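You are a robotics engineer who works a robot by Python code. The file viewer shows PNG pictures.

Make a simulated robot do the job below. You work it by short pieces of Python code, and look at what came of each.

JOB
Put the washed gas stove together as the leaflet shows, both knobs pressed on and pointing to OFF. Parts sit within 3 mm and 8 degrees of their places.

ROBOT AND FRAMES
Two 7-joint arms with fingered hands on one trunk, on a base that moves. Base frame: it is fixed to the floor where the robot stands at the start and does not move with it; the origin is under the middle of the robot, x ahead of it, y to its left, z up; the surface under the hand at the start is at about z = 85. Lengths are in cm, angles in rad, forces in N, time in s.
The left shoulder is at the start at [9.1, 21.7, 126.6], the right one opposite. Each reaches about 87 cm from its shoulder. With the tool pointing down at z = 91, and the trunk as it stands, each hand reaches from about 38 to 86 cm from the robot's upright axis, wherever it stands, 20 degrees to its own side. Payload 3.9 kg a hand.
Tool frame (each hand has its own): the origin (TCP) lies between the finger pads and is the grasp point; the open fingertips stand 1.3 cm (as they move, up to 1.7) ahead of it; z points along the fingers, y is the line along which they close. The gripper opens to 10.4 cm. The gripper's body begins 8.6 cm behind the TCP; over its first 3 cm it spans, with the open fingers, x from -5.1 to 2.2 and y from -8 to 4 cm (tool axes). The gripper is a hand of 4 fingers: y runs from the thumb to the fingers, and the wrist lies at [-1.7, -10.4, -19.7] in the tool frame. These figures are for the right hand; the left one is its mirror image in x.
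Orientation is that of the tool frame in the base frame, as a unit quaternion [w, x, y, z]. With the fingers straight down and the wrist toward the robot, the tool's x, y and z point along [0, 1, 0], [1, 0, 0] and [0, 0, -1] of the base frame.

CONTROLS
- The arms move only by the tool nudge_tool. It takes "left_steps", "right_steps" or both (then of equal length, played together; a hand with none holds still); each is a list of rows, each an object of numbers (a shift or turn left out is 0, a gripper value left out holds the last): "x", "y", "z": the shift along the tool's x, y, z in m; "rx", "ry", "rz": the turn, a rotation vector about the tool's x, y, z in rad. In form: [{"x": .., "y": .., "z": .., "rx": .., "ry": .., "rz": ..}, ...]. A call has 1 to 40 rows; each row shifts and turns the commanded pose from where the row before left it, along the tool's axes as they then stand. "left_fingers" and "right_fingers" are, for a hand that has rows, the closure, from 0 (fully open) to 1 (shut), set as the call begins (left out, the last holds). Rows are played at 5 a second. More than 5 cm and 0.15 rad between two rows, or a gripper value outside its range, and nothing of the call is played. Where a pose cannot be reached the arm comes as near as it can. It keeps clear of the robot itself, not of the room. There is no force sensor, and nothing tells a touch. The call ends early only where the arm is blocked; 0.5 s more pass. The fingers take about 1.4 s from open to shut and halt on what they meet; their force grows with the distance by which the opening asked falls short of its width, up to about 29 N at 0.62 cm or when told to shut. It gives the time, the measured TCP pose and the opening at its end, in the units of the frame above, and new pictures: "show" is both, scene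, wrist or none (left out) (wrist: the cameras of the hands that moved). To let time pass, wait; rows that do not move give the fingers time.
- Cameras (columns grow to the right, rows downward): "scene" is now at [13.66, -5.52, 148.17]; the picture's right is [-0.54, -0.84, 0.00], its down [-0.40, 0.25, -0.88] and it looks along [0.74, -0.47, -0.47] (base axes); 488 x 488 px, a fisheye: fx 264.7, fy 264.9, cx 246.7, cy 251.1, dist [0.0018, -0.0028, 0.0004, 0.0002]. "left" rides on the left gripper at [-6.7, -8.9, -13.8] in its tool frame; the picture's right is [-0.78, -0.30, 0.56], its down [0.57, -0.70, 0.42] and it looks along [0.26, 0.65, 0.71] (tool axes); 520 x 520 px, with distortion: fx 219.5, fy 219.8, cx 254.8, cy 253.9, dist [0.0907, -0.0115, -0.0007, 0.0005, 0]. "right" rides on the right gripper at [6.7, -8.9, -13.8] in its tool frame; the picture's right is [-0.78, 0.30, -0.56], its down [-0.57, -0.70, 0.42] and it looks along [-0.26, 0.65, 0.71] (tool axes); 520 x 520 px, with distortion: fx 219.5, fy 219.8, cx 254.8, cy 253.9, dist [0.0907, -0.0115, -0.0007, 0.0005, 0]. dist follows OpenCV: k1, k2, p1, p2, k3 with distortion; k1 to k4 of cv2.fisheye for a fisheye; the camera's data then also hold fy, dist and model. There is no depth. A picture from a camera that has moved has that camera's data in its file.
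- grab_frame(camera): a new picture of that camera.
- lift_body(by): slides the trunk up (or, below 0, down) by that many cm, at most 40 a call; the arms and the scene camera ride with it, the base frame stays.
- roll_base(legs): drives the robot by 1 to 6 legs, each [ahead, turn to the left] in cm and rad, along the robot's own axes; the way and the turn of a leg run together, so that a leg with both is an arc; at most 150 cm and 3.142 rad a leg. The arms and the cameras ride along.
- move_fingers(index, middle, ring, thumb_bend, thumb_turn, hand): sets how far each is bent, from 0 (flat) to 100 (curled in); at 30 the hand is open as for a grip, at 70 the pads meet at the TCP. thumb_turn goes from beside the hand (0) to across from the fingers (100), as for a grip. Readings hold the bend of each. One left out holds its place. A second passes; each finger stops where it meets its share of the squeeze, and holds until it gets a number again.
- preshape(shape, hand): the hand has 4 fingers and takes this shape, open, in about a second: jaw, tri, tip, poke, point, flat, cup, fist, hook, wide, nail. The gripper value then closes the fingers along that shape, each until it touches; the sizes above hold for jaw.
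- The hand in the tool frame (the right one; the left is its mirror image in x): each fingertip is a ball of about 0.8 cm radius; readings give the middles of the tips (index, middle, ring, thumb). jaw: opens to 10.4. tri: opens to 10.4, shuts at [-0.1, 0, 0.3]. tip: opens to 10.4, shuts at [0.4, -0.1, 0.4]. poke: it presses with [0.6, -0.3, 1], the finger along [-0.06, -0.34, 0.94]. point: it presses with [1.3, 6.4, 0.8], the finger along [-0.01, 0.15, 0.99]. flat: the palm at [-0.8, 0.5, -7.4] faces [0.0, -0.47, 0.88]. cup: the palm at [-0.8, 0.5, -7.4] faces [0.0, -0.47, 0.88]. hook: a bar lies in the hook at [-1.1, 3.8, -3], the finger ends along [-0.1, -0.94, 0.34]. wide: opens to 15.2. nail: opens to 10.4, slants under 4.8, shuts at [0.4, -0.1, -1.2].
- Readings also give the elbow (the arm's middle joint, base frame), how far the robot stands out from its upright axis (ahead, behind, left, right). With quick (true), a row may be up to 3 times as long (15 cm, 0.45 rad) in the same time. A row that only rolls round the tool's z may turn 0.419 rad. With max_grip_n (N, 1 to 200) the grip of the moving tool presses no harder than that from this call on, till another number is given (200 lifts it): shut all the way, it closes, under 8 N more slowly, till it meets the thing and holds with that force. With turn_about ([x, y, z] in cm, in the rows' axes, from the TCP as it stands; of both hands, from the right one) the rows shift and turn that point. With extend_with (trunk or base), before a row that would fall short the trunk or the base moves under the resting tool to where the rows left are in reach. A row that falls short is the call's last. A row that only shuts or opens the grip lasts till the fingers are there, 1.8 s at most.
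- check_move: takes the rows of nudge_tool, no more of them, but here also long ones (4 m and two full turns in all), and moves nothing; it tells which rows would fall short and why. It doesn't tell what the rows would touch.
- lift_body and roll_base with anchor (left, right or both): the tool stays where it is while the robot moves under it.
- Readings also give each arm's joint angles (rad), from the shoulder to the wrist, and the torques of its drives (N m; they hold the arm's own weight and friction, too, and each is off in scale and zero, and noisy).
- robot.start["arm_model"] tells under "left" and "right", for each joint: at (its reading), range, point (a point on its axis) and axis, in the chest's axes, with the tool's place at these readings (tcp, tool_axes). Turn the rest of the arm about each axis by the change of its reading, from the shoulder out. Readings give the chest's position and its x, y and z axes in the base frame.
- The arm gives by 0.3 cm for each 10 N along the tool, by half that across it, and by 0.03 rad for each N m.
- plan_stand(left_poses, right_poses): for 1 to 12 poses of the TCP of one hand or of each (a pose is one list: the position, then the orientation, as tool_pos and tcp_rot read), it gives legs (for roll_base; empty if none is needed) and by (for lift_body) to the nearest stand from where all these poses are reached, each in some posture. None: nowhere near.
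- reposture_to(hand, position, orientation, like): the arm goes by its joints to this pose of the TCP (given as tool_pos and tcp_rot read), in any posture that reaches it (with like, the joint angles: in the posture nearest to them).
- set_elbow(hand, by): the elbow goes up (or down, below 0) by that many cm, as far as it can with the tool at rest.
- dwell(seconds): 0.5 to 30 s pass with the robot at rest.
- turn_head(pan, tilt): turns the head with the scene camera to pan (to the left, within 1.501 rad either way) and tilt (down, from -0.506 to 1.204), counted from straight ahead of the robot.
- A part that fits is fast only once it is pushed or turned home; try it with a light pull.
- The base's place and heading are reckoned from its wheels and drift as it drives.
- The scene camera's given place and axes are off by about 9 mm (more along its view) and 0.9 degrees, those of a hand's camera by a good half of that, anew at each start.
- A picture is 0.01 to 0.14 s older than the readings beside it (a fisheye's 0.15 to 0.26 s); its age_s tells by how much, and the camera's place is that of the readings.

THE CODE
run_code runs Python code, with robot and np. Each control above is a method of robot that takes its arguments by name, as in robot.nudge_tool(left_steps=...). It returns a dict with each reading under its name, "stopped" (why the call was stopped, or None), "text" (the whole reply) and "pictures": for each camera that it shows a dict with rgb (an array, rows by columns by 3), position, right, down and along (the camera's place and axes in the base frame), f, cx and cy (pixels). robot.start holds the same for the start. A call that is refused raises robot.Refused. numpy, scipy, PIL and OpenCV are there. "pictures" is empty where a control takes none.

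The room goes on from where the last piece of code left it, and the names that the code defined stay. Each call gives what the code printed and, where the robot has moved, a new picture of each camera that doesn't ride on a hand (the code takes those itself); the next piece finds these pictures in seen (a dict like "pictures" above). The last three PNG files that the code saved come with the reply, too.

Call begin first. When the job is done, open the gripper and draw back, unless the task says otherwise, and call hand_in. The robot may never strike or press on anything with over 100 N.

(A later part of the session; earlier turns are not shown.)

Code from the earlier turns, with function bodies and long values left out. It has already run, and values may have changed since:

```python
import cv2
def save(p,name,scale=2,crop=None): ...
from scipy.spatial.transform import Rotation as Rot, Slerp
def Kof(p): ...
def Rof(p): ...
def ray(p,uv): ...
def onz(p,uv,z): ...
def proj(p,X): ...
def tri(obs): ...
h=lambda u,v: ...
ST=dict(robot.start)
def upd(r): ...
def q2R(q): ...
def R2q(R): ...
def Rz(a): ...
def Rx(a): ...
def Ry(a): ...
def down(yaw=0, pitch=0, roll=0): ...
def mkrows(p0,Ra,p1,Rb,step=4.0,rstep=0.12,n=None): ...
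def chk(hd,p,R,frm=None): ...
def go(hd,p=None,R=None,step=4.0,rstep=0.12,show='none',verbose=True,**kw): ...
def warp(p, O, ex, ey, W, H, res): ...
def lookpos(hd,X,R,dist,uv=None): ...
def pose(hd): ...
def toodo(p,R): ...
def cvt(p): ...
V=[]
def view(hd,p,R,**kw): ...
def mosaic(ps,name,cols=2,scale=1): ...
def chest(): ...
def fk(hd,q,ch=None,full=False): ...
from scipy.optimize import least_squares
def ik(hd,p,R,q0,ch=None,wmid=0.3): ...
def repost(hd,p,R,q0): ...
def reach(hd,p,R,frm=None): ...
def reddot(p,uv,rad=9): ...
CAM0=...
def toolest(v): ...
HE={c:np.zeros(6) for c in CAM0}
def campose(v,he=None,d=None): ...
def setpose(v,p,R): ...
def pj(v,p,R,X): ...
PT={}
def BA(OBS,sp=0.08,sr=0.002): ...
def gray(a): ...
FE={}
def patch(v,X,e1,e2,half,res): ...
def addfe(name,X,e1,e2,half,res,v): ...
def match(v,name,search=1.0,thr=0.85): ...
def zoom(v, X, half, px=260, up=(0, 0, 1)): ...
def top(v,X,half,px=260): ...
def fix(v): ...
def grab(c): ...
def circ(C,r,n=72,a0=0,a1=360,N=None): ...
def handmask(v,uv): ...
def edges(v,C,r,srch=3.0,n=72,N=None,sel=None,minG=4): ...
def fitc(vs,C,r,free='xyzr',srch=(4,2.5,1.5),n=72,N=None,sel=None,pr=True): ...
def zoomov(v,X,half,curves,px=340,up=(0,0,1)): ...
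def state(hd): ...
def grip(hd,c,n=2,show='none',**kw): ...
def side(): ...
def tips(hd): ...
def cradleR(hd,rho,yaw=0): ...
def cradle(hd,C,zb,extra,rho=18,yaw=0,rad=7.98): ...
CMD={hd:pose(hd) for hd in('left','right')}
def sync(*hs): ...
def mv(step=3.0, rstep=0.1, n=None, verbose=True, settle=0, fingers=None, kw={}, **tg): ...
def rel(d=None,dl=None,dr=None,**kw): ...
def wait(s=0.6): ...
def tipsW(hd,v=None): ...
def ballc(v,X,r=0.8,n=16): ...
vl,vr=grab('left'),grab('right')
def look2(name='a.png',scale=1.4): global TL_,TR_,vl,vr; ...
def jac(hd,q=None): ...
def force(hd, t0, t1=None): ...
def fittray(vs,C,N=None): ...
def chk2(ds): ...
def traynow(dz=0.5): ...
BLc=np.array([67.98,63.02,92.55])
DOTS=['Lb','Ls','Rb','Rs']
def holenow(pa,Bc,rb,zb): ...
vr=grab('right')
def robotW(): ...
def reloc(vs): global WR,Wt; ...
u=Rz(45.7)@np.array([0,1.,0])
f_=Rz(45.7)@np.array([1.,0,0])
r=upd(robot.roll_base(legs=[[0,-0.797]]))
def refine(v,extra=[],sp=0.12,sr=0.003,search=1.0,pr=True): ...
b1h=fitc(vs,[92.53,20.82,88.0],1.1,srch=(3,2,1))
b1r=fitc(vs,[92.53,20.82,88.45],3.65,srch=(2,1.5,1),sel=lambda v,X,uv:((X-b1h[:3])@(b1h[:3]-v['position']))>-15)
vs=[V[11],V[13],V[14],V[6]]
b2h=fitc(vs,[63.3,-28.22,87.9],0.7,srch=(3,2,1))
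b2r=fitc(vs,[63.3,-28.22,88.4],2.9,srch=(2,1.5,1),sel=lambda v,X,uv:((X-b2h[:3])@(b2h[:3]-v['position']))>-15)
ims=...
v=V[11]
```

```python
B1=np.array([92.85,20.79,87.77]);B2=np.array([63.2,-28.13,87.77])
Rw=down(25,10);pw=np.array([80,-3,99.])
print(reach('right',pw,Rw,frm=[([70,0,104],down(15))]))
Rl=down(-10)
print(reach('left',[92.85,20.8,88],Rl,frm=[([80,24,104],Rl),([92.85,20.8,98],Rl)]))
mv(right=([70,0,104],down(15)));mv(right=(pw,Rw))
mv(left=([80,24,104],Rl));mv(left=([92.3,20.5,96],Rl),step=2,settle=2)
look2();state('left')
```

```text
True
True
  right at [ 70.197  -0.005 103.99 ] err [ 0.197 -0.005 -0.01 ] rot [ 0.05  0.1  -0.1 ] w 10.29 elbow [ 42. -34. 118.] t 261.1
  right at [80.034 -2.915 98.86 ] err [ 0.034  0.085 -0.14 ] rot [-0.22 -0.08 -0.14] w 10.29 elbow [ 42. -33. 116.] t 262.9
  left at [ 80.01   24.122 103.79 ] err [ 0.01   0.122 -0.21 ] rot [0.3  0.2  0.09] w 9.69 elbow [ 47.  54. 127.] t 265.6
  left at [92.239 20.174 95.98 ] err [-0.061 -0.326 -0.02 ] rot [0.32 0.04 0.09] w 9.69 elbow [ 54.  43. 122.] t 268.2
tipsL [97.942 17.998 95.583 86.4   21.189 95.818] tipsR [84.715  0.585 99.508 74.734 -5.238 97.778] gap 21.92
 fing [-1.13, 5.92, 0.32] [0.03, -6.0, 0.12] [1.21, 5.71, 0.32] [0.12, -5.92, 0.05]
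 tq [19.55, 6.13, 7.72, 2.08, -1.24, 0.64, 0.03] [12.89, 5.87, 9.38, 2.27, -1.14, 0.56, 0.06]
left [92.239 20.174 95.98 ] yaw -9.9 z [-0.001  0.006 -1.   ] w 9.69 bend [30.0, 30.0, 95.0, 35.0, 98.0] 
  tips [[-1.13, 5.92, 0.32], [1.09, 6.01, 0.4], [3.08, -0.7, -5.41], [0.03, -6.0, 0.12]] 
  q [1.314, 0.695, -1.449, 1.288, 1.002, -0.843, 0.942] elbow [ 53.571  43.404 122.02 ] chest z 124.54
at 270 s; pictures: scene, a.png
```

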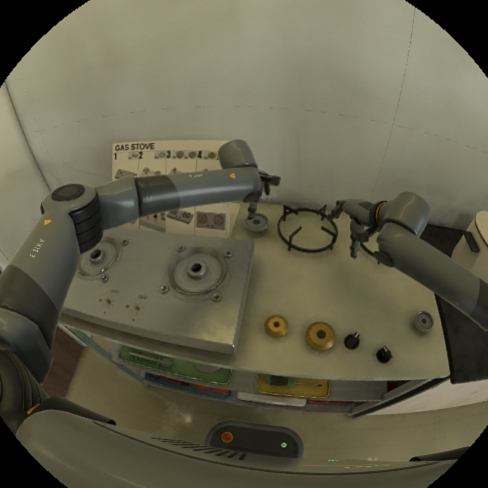

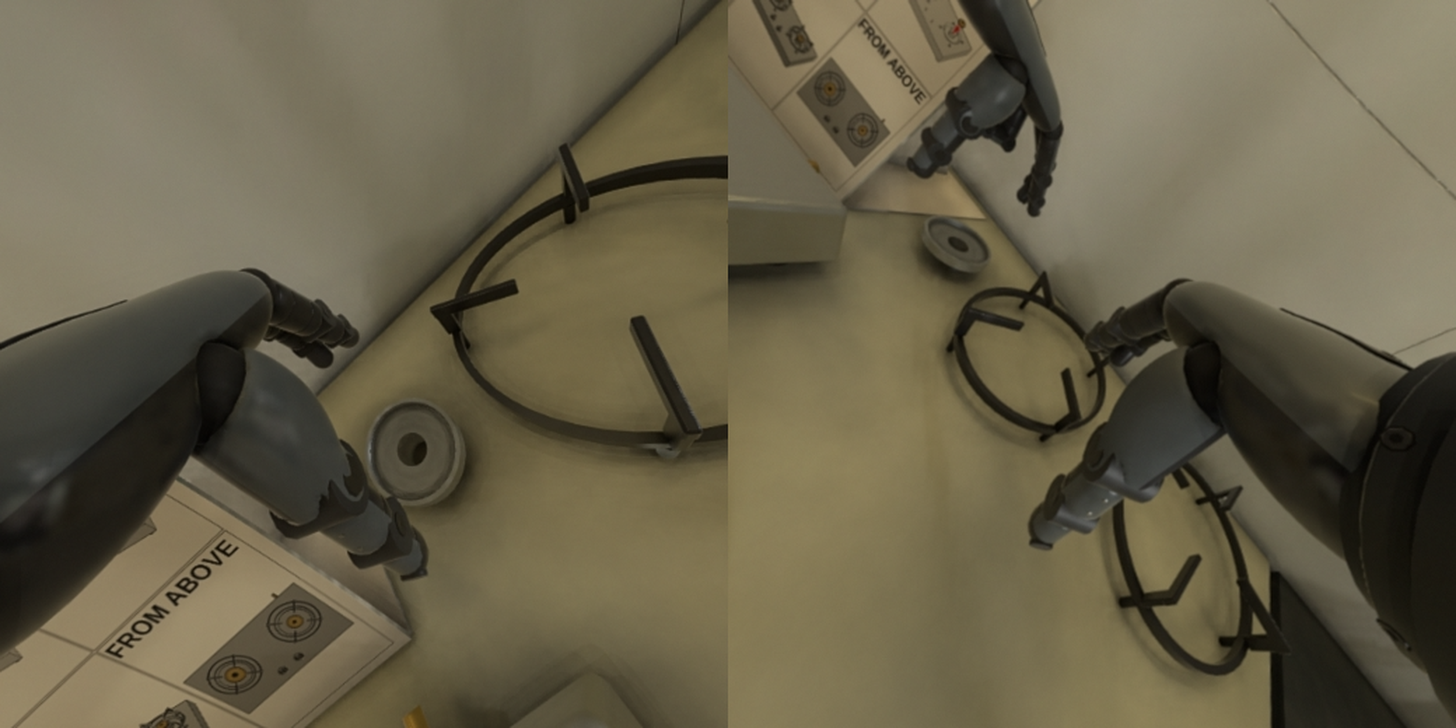

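```python
refine(vr);refine(vl)
b1h=fitc([vl,vr,V[9],V[8]],B1,1.15,srch=(3,2,1));b1l=fitc([vl],B1,1.15,free='xy',srch=(3,2,1))
b1r=fitc([vl,vr],b1h[:3]+[0,0,.5],3.7,free='zr',srch=(2,1.5,1),sel=lambda v,X,uv:((X-b1h[:3])@((b1h[:3]-v['position'])*[1,1,0]))>0)
ims=[zoomov(v,b1h[:3]-[0,0,1],5,[circ(b1h[:3],b1h[3],16),circ(b1r[:3],b1r[3],36),circ(b1r[:3]-[0,0,1.1],b1r[3],36)],400) for v in(vl,vr)];mosaic(ims,'b.png')
def tcpnow(hd,v=None):
    # TCP as the (refined) camera sees it
    c=CAM0[hd];he=HE[hd];tR=Rof(v)@(Rot.from_rotvec(he[3:]).as_matrix()@c['R']).T
    return v['position']-tR@(c['p']+he[:3]),tR
p,R=tcpnow('left',vl);print(p)
rel(dl=np.array([b1l[0],b1l[1],91])-p,step=1.5,settle=2)
look2();refine(vl);p,R=tcpnow('left',vl);b1l=fitc([vl],B1,1.15,free='xy',srch=(3,2,1));print(p,b1l[:3]-p)
```

```text
refine right 5 med 0.20 max 0.69 [ 0.005  0.08  -0.027 -0.057  0.032 -0.086]
  refine left 4 med 0.22 max 0.39 [-0.022  0.079 -0.109 -0.03   0.015 -0.049]
  fit [92.894 20.744 87.718  1.163] n 288 med 0.20 inl 1.00
  fit [92.874 20.728 87.77   1.15 ] n 72 med 0.20 inl 0.99
  fit [92.894 20.744 88.092  3.786] n 36 med 0.29 inl 0.94
[92.284 20.191 95.809]
  left at [92.939 20.897 91.14 ] err [ 0.05  -0.14  -0.051] rot [ 0.23  0.11 -0.01] w 9.69 elbow [ 54.  42. 119.] t 272.9
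tipsL [98.604 18.713 90.738 87.068 21.926 90.978] tipsR [84.734  0.559 99.483 74.744 -5.248 97.753] gap 22.66
 fing [-1.13, 5.92, 0.32] [0.03, -6.0, 0.12] [1.21, 5.71, 0.32] [0.12, -5.92, 0.05]
 tq [19.77, 5.52, 7.21, 1.35, -1.22, 0.54, 0.1] [13.09, 6.26, 9.49, 2.38, -1.08, 0.56, 0.05]
  refine left 1 med 0.02 max 0.02 [ 0.016 -0.05  -0.054 -0.054  0.001 -0.017]
  fit [92.864 20.708 87.77   1.15 ] n 72 med 0.47 inl 0.82
[92.989 20.788 91.021] [-0.124 -0.08  -3.251]
at 274 s; pictures: scene, b.png, a.png
```

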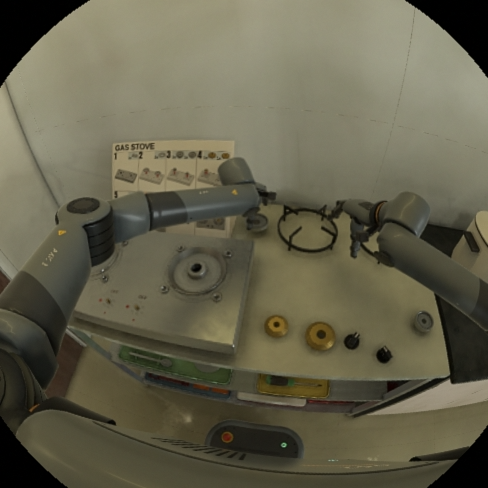

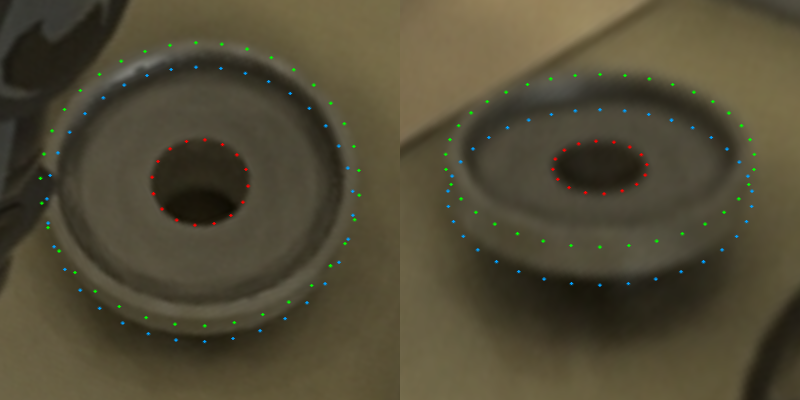

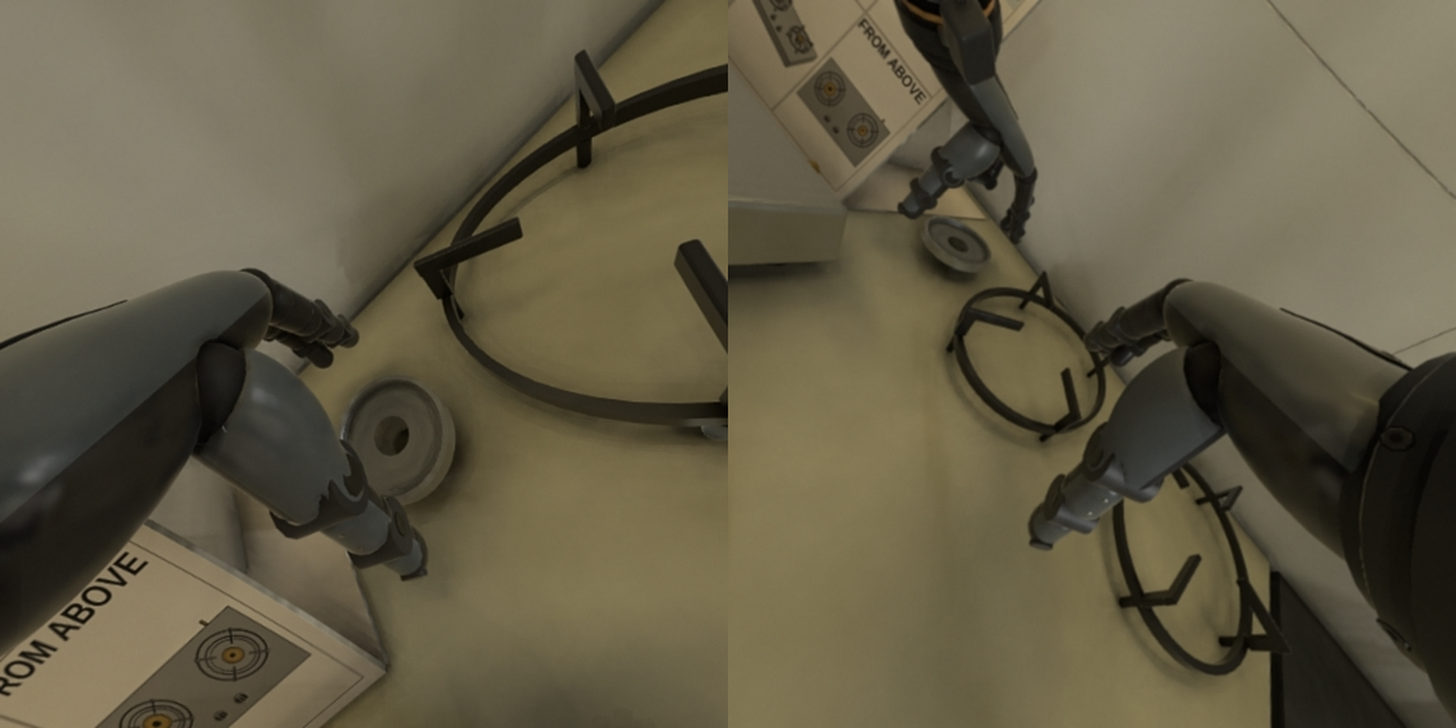

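```python
rel(dl=[-0.1,-0.06,87.95-p[2]],step=0.8,settle=2)
grip('left',0.17,2,max_grip_n=10);grip('left',1.0,1,max_grip_n=10);wait(0.5);state('left')
rel(dl=[0,0,2],step=0.7,settle=2);look2();state('left')
refine(vr);refine(vl);p,R=tcpnow('left',vl)
save(zoom(vr,p,8,600),'b.png',1)
```

```text
left at [92.84  20.851 88.15 ] err [ 0.05  -0.126  0.031] rot [ 0.16  0.02 -0.01] w 9.69 elbow [ 54.  41. 118.] t 277.7
left [92.844 20.864 88.14 ] yaw -9.9 z [-0.003  0.002 -1.   ] w 6.69 bend [44.0, 45.0, 98.0, 44.0, 99.0] 
  tips [[-1.07, 4.09, 0.43], [1.13, 4.19, 0.36], [3.02, -0.68, -5.65], [0.03, -4.21, 0.27]] 
  q [1.206, 0.574, -1.475, 1.098, 0.929, -0.716, 0.93] elbow [ 53.559  41.225 117.71 ] chest z 124.55
  left at [93.026 20.949 90.11 ] err [ 0.236 -0.029 -0.009] rot [0.16 0.02 0.15] w 6.65 elbow [ 54.  42. 119.] t 282.2
tipsL [96.85  19.134 89.614 88.865 21.648 89.798] tipsR [84.747  0.544 99.523 74.758 -5.265 97.793] gap 22.75
 fing [-1.07, 4.09, 0.43] [0.03, -4.21, 0.27] [1.21, 5.71, 0.32] [0.12, -5.92, 0.05]
 tq [20.36, 5.13, 7.67, 1.43, -1.18, 0.6, 0.08] [13.03, 6.01, 9.44, 2.34, -1.09, 0.57, 0.06]
left [93.026 20.949 90.11 ] yaw -9.9 z [-0.     0.003 -1.   ] w 6.65 bend [44.0, 45.0, 100.0, 44.0, 99.0] 
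  tips [[-1.07, 4.09, 0.43], [1.04, 4.0, 0.39], [3.03, -0.5, -6.4], [0.03, -4.21, 0.27]] 
  q [1.25, 0.613, -1.491, 1.15, 0.965, -0.738, 0.935] elbow [ 54.12  42.06 119.27] chest z 124.25
  refine right 3 med 0.30 max 0.65 [-0.032  0.11  -0.023 -0.07   0.057 -0.024]
  refine left 1 med 0.02 max 0.02 [-0.051 -0.002 -0.021 -0.013  0.026  0.028]
at 282 s; pictures: scene, a.png, b.png
```

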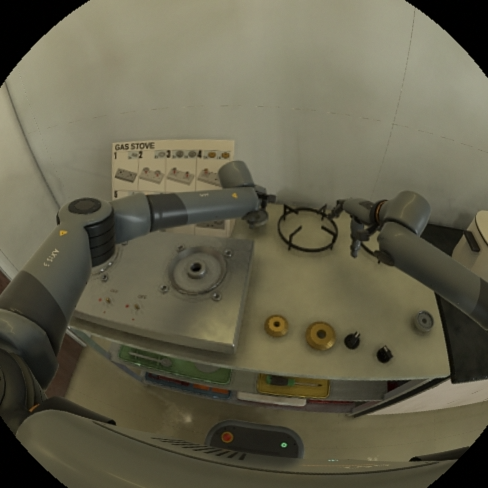

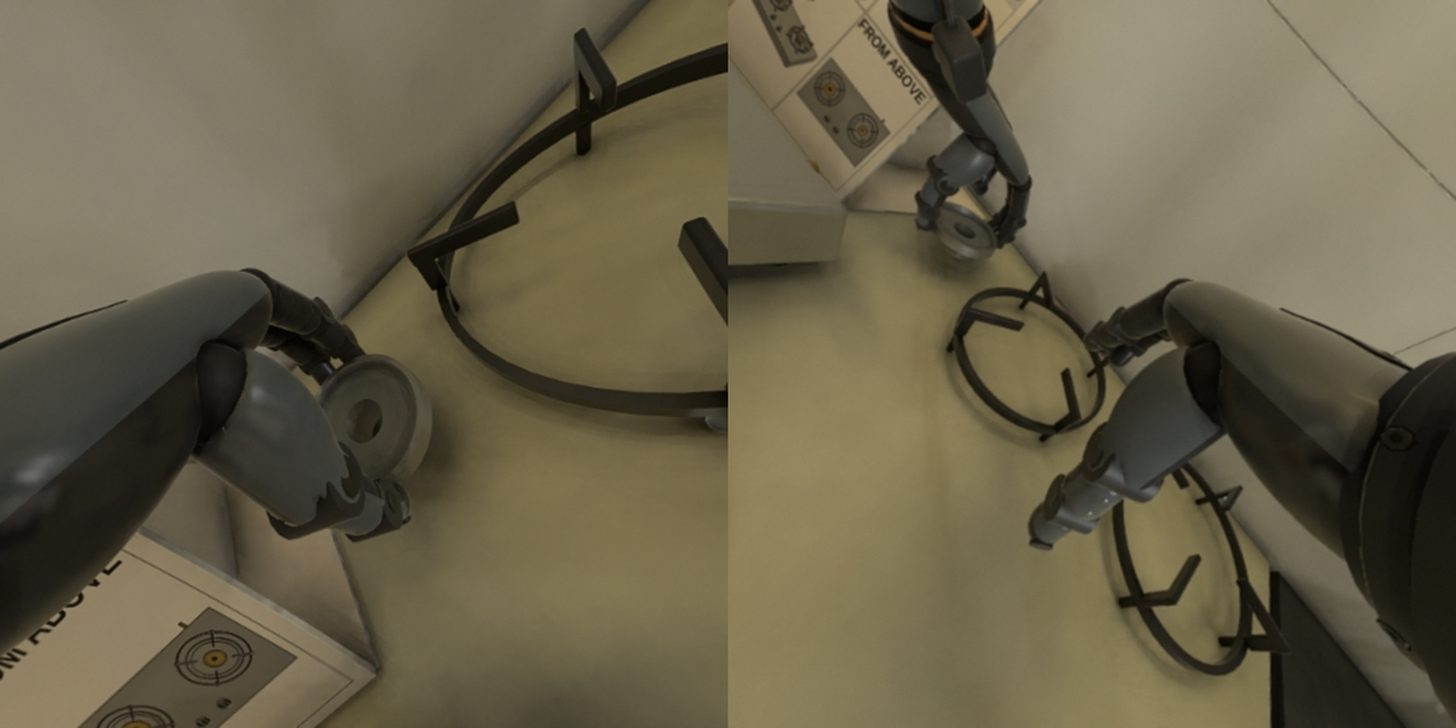

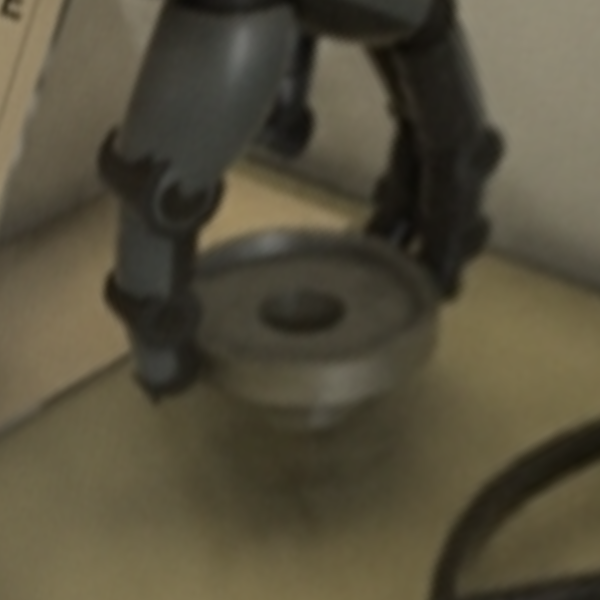

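```python
rel(dl=[-1,-0.5,9],step=2)
mv(left=([76,24,102],None),step=3)
mv(left=([68,63,101],down(0)),step=3,settle=1)
Rw=down(58,28);pw=np.array([69,44,101.])
print(reach('right',pw,Rw,frm=[([70,10,106],down(30,15))]))
mv(right=([70,10,106],down(30,15)));mv(right=(pw,Rw),settle=2)
look2();refine(vr);refine(vl);p,R=tcpnow('left',vl);print(p)
save(zoom(vr,[68,63,97],8,600),'b.png',1);state('left');state('right')
```

```text
left at [91.656 20.455 98.87 ] err [-0.133 -0.023 -0.249] rot [0.16 0.02 0.15] w 6.65 elbow [ 54.  45. 124.] t 283.7
  left at [ 76.167  23.799 102.15 ] err [ 0.167 -0.201  0.15 ] rot [ 0.18 -0.14 -0.01] w 6.62 elbow [ 46.  55. 127.] t 285.4
  left at [ 68.423  63.059 101.08 ] err [0.423 0.059 0.08 ] rot [0.32 0.07 0.06] w 6.62 elbow [ 26.  61. 136.] t 288.7
True
  right at [ 70.193  10.285 105.93 ] err [ 0.193  0.285 -0.07 ] rot [-0.18 -0.14 -0.24] w 10.29 elbow [ 44. -30. 114.] t 290.3
  right at [ 69.162  44.011 100.88 ] err [ 0.162  0.011 -0.12 ] rot [-0.09 -0.2   0.03] w 10.29 elbow [ 51.  -6. 110.] t 293.4
tipsL [ 72.528  61.892 100.51   64.225  62.97  100.66 ] tipsR [ 70.862  49.038 103.364  66.297  39.633  98.148] gap 18.10
 fing [-1.07, 4.09, 0.43] [0.03, -4.21, 0.27] [1.21, 5.71, 0.32] [0.12, -5.92, 0.05]
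 tq [8.75, 10.28, 7.8, -0.31, -0.91, 0.89, 0.05] [13.02, -1.93, 8.41, 4.54, -1.08, 0.68, 0.09]
  refine right 6 med 0.08 max 0.13 [ 0.031  0.118 -0.015  0.004 -0.006  0.119]
  refine left 15 med 0.09 max 1.03 [-0.047 -0.008 -0.01   0.094  0.013 -0.039]
[ 68.389  62.959 100.933]
left [ 68.425  62.983 100.94 ] yaw 0.1 z [ 0.002 -0.001 -1.   ] w 6.62 bend [44.0, 45.0, 100.0, 44.0, 99.0] 
  tips [[-1.07, 4.09, 0.43], [1.04, 4.0, 0.39], [2.94, -0.29, -6.35], [0.03, -4.21, 0.27]] 
  q [0.922, 2.005, -1.372, 1.991, 1.539, -0.429, 0.36] elbow [ 26.546  61.244 135.48 ] chest z 125.08
right [ 69.162  44.011 100.88 ] yaw 58.1 z [ 0.252  0.397 -0.883] w 10.29 bend [31.0, 30.0, 95.0, 34.0, 98.0] 
  tips [[1.21, 5.71, 0.32], [-1.06, 6.0, 0.39], [-2.98, -0.72, -5.43], [0.12, -5.92, 0.05]] 
  q [1.019, 0.077, -1.248, 1.445, 0.227, -0.642, 0.846] elbow [ 50.584  -5.739 110.24 ] chest z 125.08
at 293 s; pictures: scene, a.png, b.png
```

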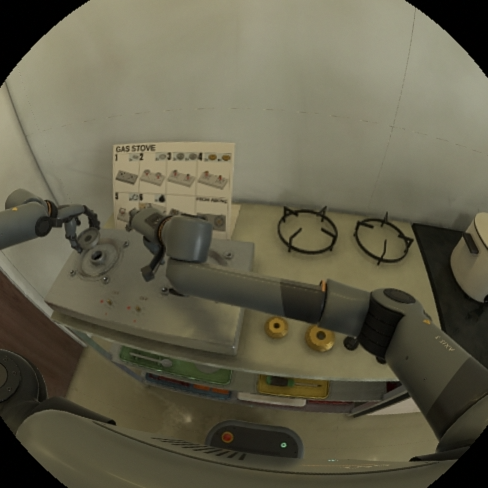

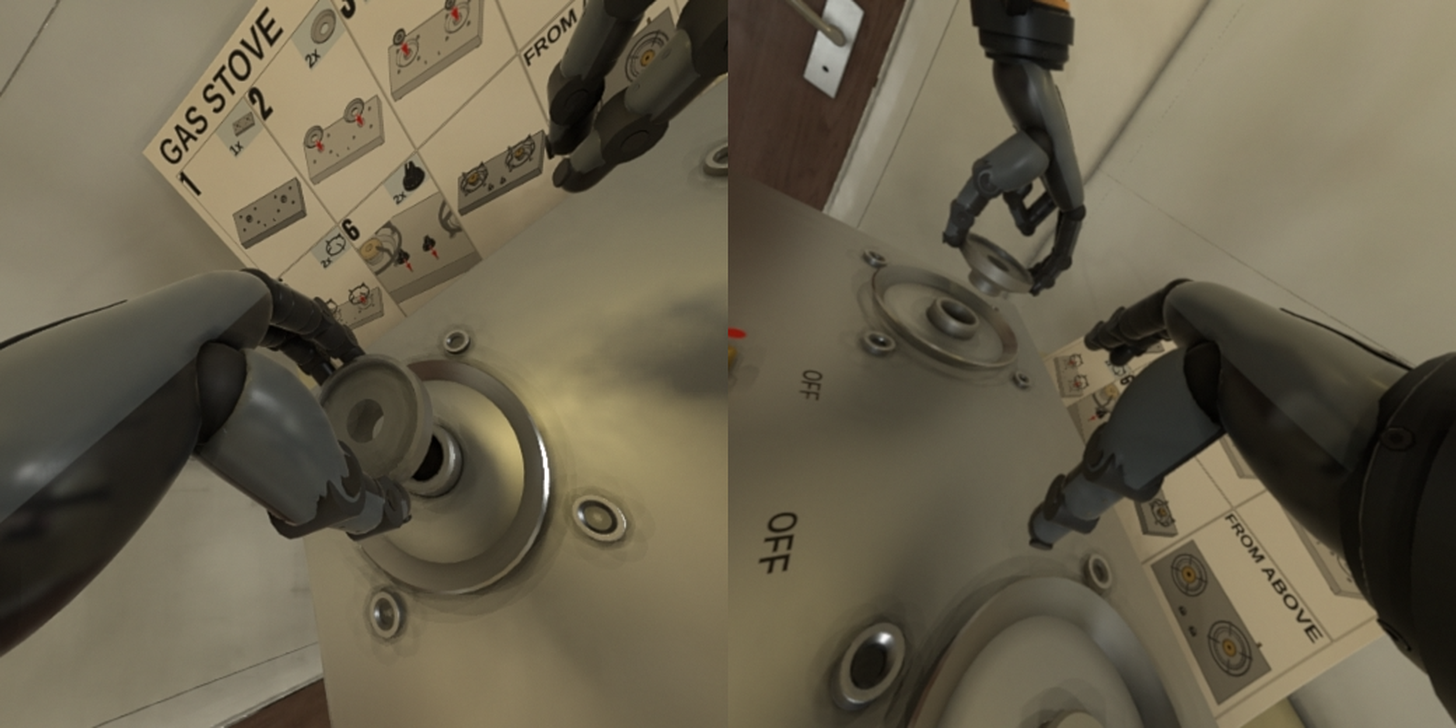

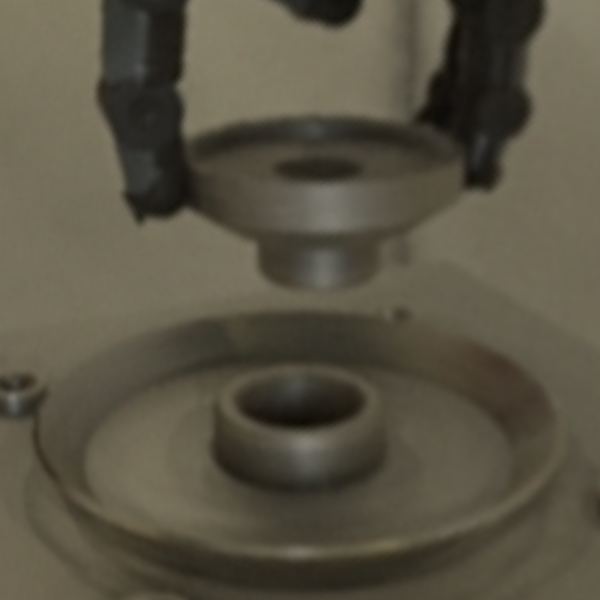

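```python
def Nof(par): N=np.array([par[3],par[4],1.]);return N/np.linalg.norm(N)
def fitm(vs,model,par,free='xyzab',srch=(4,2.5,1.5),n=72,pr=True,prior=None):
    # model: list of (r,h,side[,cams]) ; side: 'all','far','near'
    par=np.array(list(par)+[0,0],float)[:5];ix=[i for i,c in enumerate('xyzab') if c in free];par0=par.copy()
    for sr in srch:
        Es=[];N=Nof(par)
        for v in vs:
            for m in model:
                if len(m)>3 and v['cam'] not in m[3]: continue
                C=par[:3]+N*m[1];d=C-v['position'];d=d-N*(d@N);d/=np.linalg.norm(d)
                sel={'all':None,'far':lambda X,uv:(X-C)@d>0,'near':lambda X,uv:(X-C)@d<-0.1*m[0]}[m[2]]
                Es.append((v,m)+edges(v,C,m[0],sr,n,N=N,sel=sel,minG=2.5))
        def f(x):
            p=par.copy();p[ix]=x;N=Nof(p)
            return np.concatenate([((proj(v,circ(p[:3]+N*m[1],m[0],n,N=N))[I]-e)*nr).sum(1) for v,m,e,nr,I in Es])
        s=least_squares(f,par[ix],loss='cauchy',f_scale=0.4);par[ix]=s.x
    if pr: print('  fitm',par[:3],'tilt deg',np.degrees(par[3:]).round(1),'n',len(s.fun),'med %.2f'%np.median(np.abs(s.fun)),'inl %.2f'%np.mean(np.abs(s.fun)<0.6))
    return par
def showm(vs,model,par,half=5,px=450,name='b.png',extra=[],dz=-1):
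    N=Nof(par);mosaic([zoomov(v,par[:3]+[0,0,dz],half,[circ(par[:3]+N*m[1],m[0],30,N=N) for m in model]+extra,px) for v in vs],name,cols=len(vs))
MB1=[(1.16,0,'all'),(3.7,0.5,'far'),(3.7,-0.62,'near',['left']),(1.55,-2.65,'near',['right'])]
pb=fitm([vl,vr],MB1[:2],[68.4,63,100.55]);pb=fitm([vl,vr],MB1,pb,srch=(2.5,1.5));showm([vl,vr],MB1,pb,extra=[circ(BLc+[0,0,1.55],1.8,24)])
```

```text
fitm [ 68.447  62.859 100.57 ] tilt deg [-1.8 -0.2] n 189 med 0.21 inl 0.92
  fitm [ 68.482  62.886 100.545] tilt deg [-1.2 -0.2] n 247 med 0.29 inl 0.85
at 293 s; pictures: b.png
```

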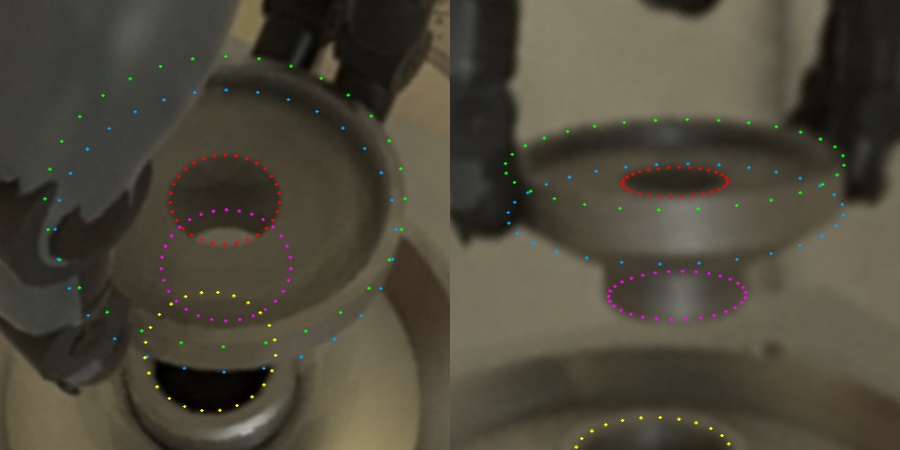

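```python
def align(hd,pb,model,target,zfloor,dzb=2.7,step=1.0,half=5,extra=[]):
    N=Nof(pb);tip=pb[:3]-N*dzb*0.7
    d=np.r_[target[:2]-tip[:2],zfloor-pb[2]]
    rel(**{'dl' if hd=='left' else 'dr':d},step=step,settle=2)
    look2();refine(vl);refine(vr);pb=pb.copy();pb[:3]+=d
    pb=fitm([vl,vr],model,pb,srch=(3,2,1.5));N=Nof(pb);print('  off',(pb[:3]-N*dzb*0.7)[:2]-target[:2])
    showm([vl,vr],model,pb,half=half,extra=extra);return pb
pb=align('left',pb,MB1,BLc,97.3,extra=[circ(BLc+[0,0,1.55],1.8,24)])
```

```text
left at [67.801 63.067 97.88 ] err [ 0.344 -0.06   0.125] rot [-0.06 -0.1   0.06] w 6.48 elbow [ 26.  61. 135.] t 294.6
tipsL [71.871 61.946 97.401 63.57  63.04  97.547] tipsR [ 70.896  49.081 103.32   66.324  39.677  98.108] gap 18.11
 fing [-1.07, 4.09, 0.43] [0.03, -4.21, 0.27] [1.21, 5.71, 0.32] [0.12, -5.92, 0.05]
 tq [8.41, 10.15, 7.73, -0.9, -1.0, 0.75, 0.11] [13.48, -2.35, 8.21, 4.32, -0.98, 0.61, 0.05]
  refine left 14 med 0.12 max 1.12 [-0.117  0.006  0.011  0.089 -0.018  0.009]
  refine right 6 med 0.08 max 0.14 [ 0.037  0.093 -0.007  0.035 -0.021  0.057]
  fitm [67.718 62.975 97.538] tilt deg [-1.4  0.5] n 248 med 0.30 inl 0.82
  off [-0.216 -0.061]
at 295 s; pictures: scene, a.png, b.png
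```

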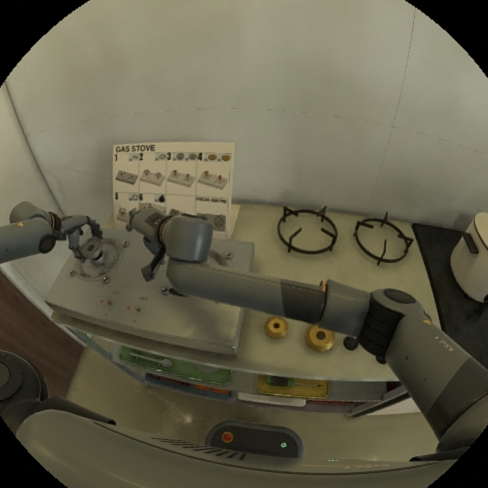

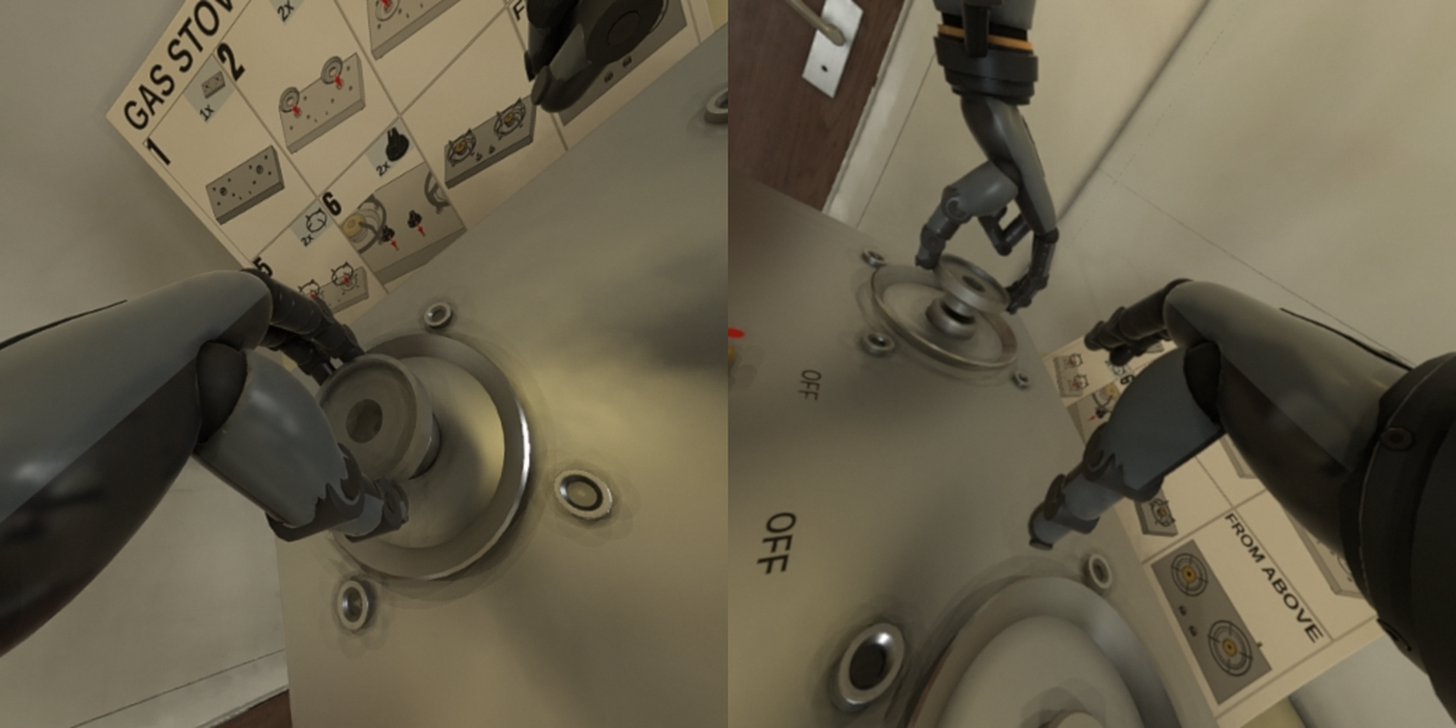

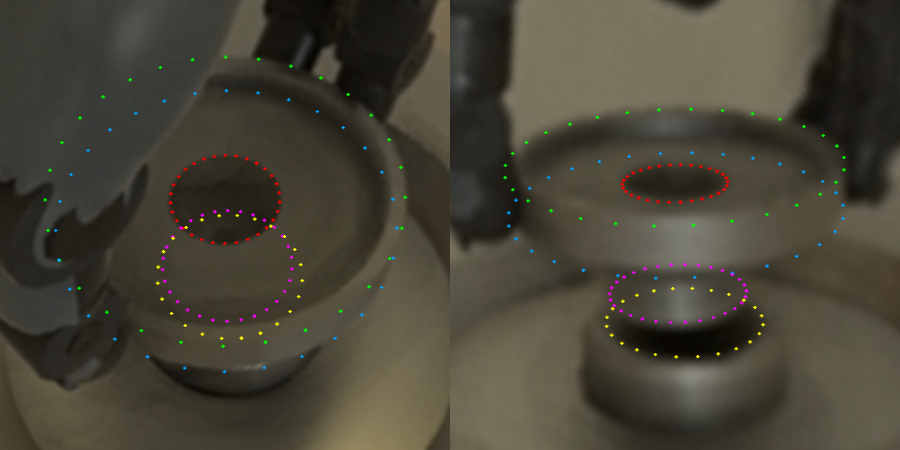

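```python
pb=align('left',pb,MB1,BLc,97.05,step=0.3,extra=[circ(BLc+[0,0,1.55],1.8,24)])
def descend(hd,total,stp=0.25,flim=4,dxy=(0,0)):
    t0=list(ST[hd+'_joint torques']);z0=pose(hd)[0][2];done=0
    while done<total-1e-6:
        s=min(stp,total-done);done+=s
        rel(**{'dl' if hd=='left' else 'dr':[dxy[0]*s/total,dxy[1]*s/total,-s]},n=1,settle=1,verbose=False)
        F=force(hd,t0);print('  down %.2f meas %.2f'%(done,z0-pose(hd)[0][2]),'F',F,'w',ST[hd+'_gripper_width'])
        if F[2]<-flim: break
    return done
off=(pb[:3]-Nof(pb)*1.9)[:2]-BLc[:2]
if np.abs(off).max()<0.15:
    descend('left',1.75,flim=4)
    look2();refine(vl);refine(vr);pb[2]=tcpnow('left',vl)[0][2]-0.36;pb=fitm([vl,vr],MB1[:3],pb,srch=(3,2,1.5));showm([vl,vr],MB1[:3],pb)
```

```text
left at [67.922 63.091 97.38 ] err [ 0.25  -0.097  0.113] rot [-0.22 -0.13 -0.04] w 6.48 elbow [ 27.  61. 134.] t 295.5
tipsL [72.089 61.961 96.878 63.789 63.064 97.02 ] tipsR [ 70.884  49.082 103.325  66.312  39.677  98.113] gap 18.13
 fing [-1.07, 4.09, 0.43] [0.03, -4.21, 0.27] [1.21, 5.71, 0.32] [0.12, -5.92, 0.05]
 tq [8.58, 11.76, 8.08, -0.72, -0.96, 0.85, 0.08] [13.49, -2.33, 8.12, 4.3, -0.98, 0.6, 0.05]
  refine left 13 med 0.10 max 1.24 [-0.072  0.036 -0.022  0.081  0.046  0.055]
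  refine right 6 med 0.07 max 0.16 [ 0.051  0.1   -0.015  0.026 -0.018  0.06 ]
  fitm [67.987 63.047 96.947] tilt deg [-1.1  1.1] n 259 med 0.30 inl 0.85
  off [ 0.043 -0.01 ]
  down 0.25 meas 0.40 F [ 0.8 -0.5 -1.4] w 6.45
  down 0.50 meas 0.67 F [ 0.9  0.  -1.6] w 6.44
  down 0.75 meas 0.86 F [ 1.  -0.2 -1. ] w 6.44
  down 1.00 meas 1.03 F [ 1.4  0.  -2.6] w 6.44
  down 1.25 meas 1.27 F [ 0.8 -0.2 -1.2] w 6.44
  down 1.50 meas 1.55 F [-0.4 -0.7 -0.3] w 6.45
  down 1.75 meas 1.61 F [-2.4 -1.5 -2.1] w 6.49
tipsL [71.935 62.013 95.308 63.654 63.046 95.436] tipsR [ 70.884  49.037 103.393  66.312  39.633  98.178] gap 18.19
 fing [-1.07, 4.09, 0.43] [-0.03, -4.19, 0.3] [1.21, 5.71, 0.32] [0.12, -5.92, 0.05]
 tq [6.95, 11.04, 5.95, 0.57, -0.64, 0.58, 0.05] [13.16, -2.42, 8.19, 4.28, -1.0, 0.61, 0.06]
  refine left 12 med 0.13 max 1.53 [ 0.022  0.027  0.059  0.005 -0.052  0.005]
  refine right 6 med 0.07 max 0.15 [ 0.038  0.104 -0.029  0.044  0.006  0.061]
  fitm [67.928 63.028 95.499] tilt deg [-1.5  0.3] n 218 med 0.25 inl 0.91
at 300 s; pictures: scene, a.png, b.png
```

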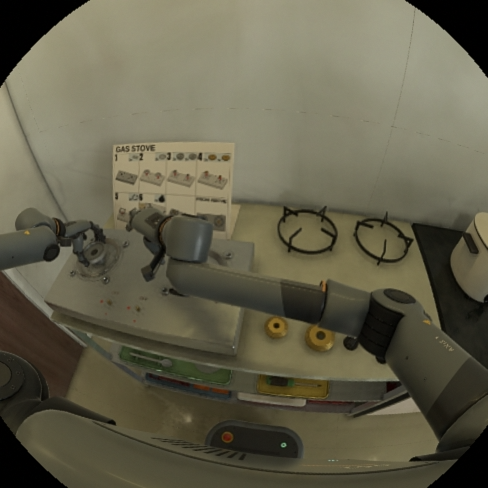

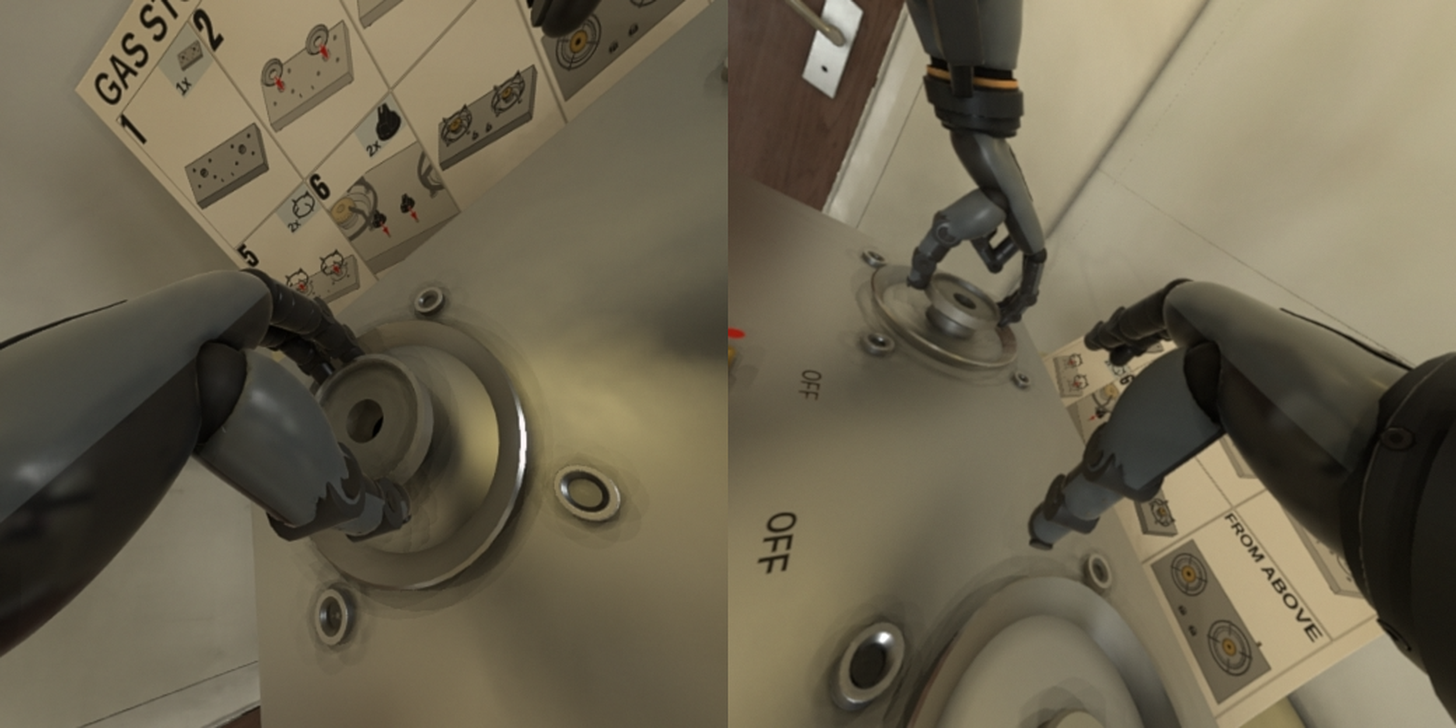

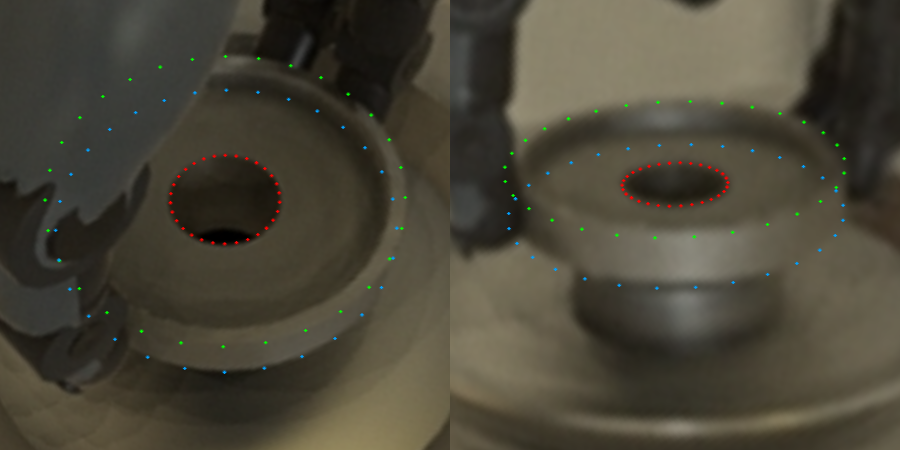

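```python
descend('left',0.3,stp=0.15,flim=3)
grip('left',0.1,3);rel(dl=[0,0,5],step=1.5,settle=2)
look2();refine(vl);refine(vr);pb=fitm([vl,vr],MB1[:2],pb,srch=(3,2,1.5));showm([vl,vr],MB1[:3],pb);seatL=pb.copy()
```

```text
down 0.15 meas 0.04 F [ 0.2 -0.1 -1.7] w 6.48
  down 0.30 meas 0.02 F [ 5.2  1.7 -8.9] w 6.48
  left at [ 67.949  63.081 100.19 ] err [ 0.276 -0.107 -0.027] rot [-0.03 -0.25  0.06] w 9.33 elbow [ 26.  61. 136.] t 303.9
tipsL [73.403 61.851 99.804 62.491 63.015 99.856] tipsR [ 70.868  49.203 103.326  66.308  39.789  98.121] gap 17.94
 fing [-1.2, 5.39, 0.43] [-0.02, -5.52, 0.35] [1.21, 5.71, 0.32] [0.12, -5.92, 0.05]
 tq [8.97, 10.26, 7.26, -1.0, -0.74, 0.7, 0.02] [13.46, -2.15, 8.15, 4.26, -1.0, 0.61, 0.05]
  refine left 14 med 0.09 max 1.00 [-0.009 -0.018 -0.023  0.077  0.019 -0.019]
  refine right 6 med 0.07 max 0.13 [ 0.04   0.026 -0.003  0.046 -0.026 -0.043]
  fitm [67.905 63.004 95.485] tilt deg [-1.4  0.3] n 198 med 0.12 inl 0.96
at 304 s; pictures: scene, a.png, b.png
```

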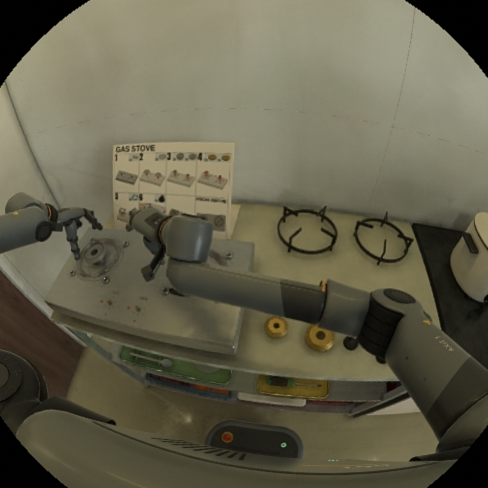

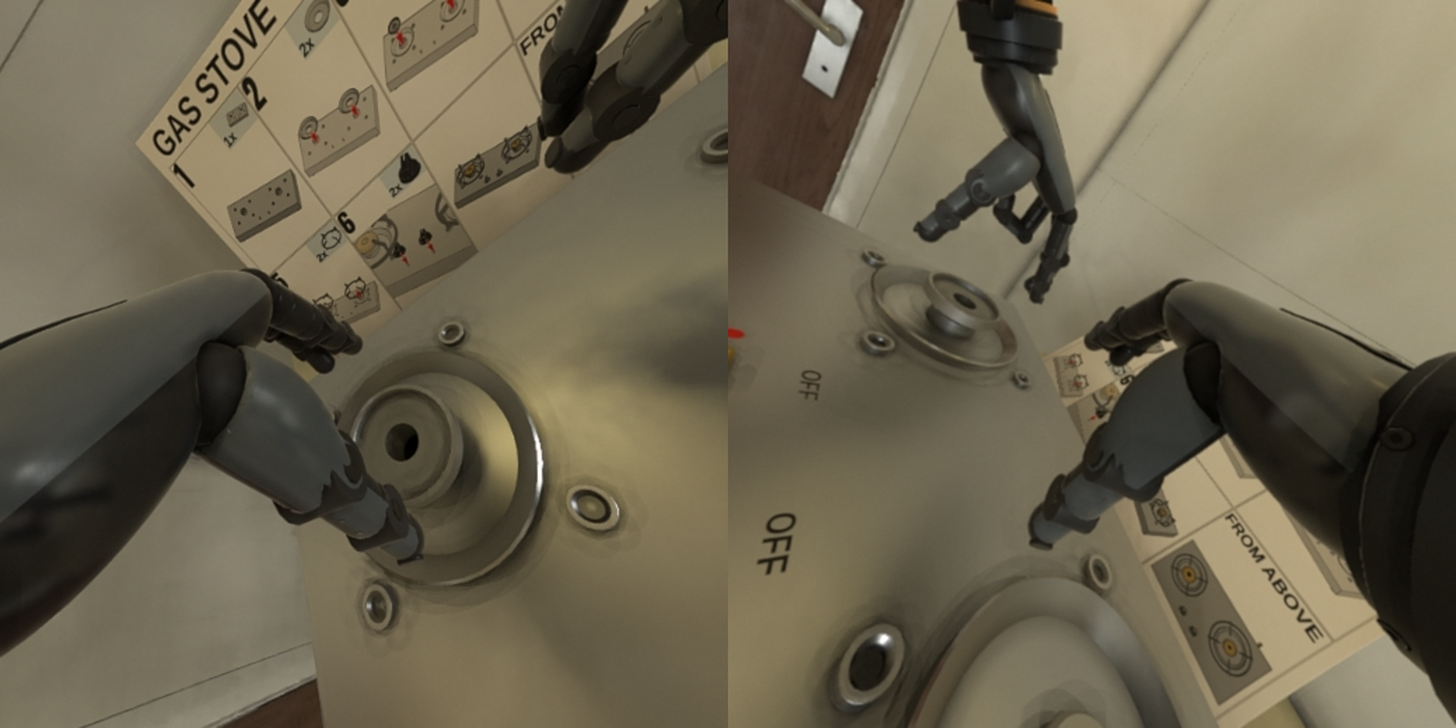

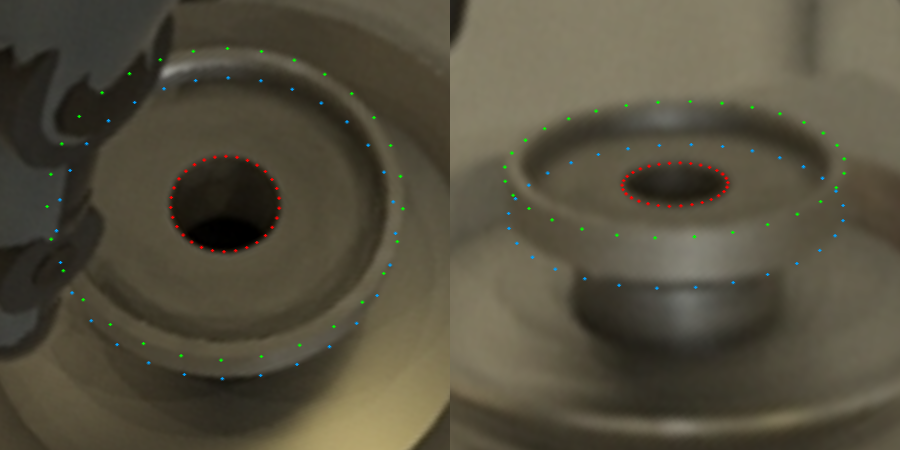

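```python
mv(right=([69,30,107],down(35,10)),left=([68,63,104],None))
Rr_=down(-5)
print(reach('right',[63.2,-28.1,88],Rr_,frm=[([68,-5,104],down(10)),([63.2,-28.1,97],Rr_)]))
mv(right=([68,-5,104],down(10)),step=4)
mv(right=([63.2,-28.1,95],Rr_),step=3,settle=2)
RwL=down(-55,25);pwL=np.array([70,52,102.5])
print(reach('left',pwL,RwL))
look2();state('right')
b2=fitc([vr],B2,0.77,free='xy',srch=(3,2,1));p,R=tcpnow('right',vr);print(p)
```

```text
right at [ 69.14   29.937 106.83 ] err [ 0.14  -0.063 -0.17 ] rot [ 0.22 -0.08  0.32] w 10.29 elbow [ 53. -12. 113.] t 305.6
  left at [ 68.362  62.953 104.14 ] err [ 0.362 -0.047  0.14 ] rot [-0.03 -0.25  0.06] w 9.33 elbow [ 25.  61. 137.] t 305.6
True
  right at [ 68.148  -5.294 103.91 ] err [ 0.148 -0.294 -0.09 ] rot [0.15 0.05 0.33] w 10.29 elbow [ 37. -35. 114.] t 308.1
  right at [ 63.718 -28.095  94.82 ] err [ 0.518  0.005 -0.18 ] rot [ 0.25 -0.04  0.07] w 10.29 elbow [ 19. -38. 117.] t 310.6
  NOT in reach [ 70.   52.  102.5] left hand would fall short: row 3, 4 (row 3: joint 5 at its end (1 is at the shoulder); short by 0.5 cm and 0.052 rad; another posture of the arm reaches the last pose; with extend_with the robot looks for a place from which the rows are in reach)
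False
tipsL [ 73.79   61.807 103.683  62.879  62.978 103.735] tipsR [ 69.539 -27.421  94.464  57.859 -27.51   94.748] gap 89.86
 fing [-1.2, 5.39, 0.43] [-0.02, -5.52, 0.35] [1.21, 5.71, 0.32] [0.12, -5.92, 0.05]
 tq [7.66, 10.24, 7.72, -1.14, -0.87, 0.77, 0.03] [4.86, 9.22, 8.25, 3.04, -1.17, 0.37, 0.08]
right [ 63.718 -28.095  94.82 ] yaw -4.9 z [ 0.001  0.004 -1.   ] w 10.29 bend [31.0, 30.0, 95.0, 34.0, 98.0] 
  tips [[1.21, 5.71, 0.32], [-1.06, 6.0, 0.39], [-2.98, -0.72, -5.43], [0.12, -5.92, 0.05]] 
  q [-0.464, 1.265, 0.08, 2.269, 0.714, -0.941, 0.756] elbow [ 19.442 -38.12  117.07 ] chest z 125.03
  fit [ 63.294 -28.116  87.77    0.77 ] n 72 med 0.18 inl 1.00
[ 63.747 -28.138  94.788]
at 311 s; pictures: scene, a.png
```

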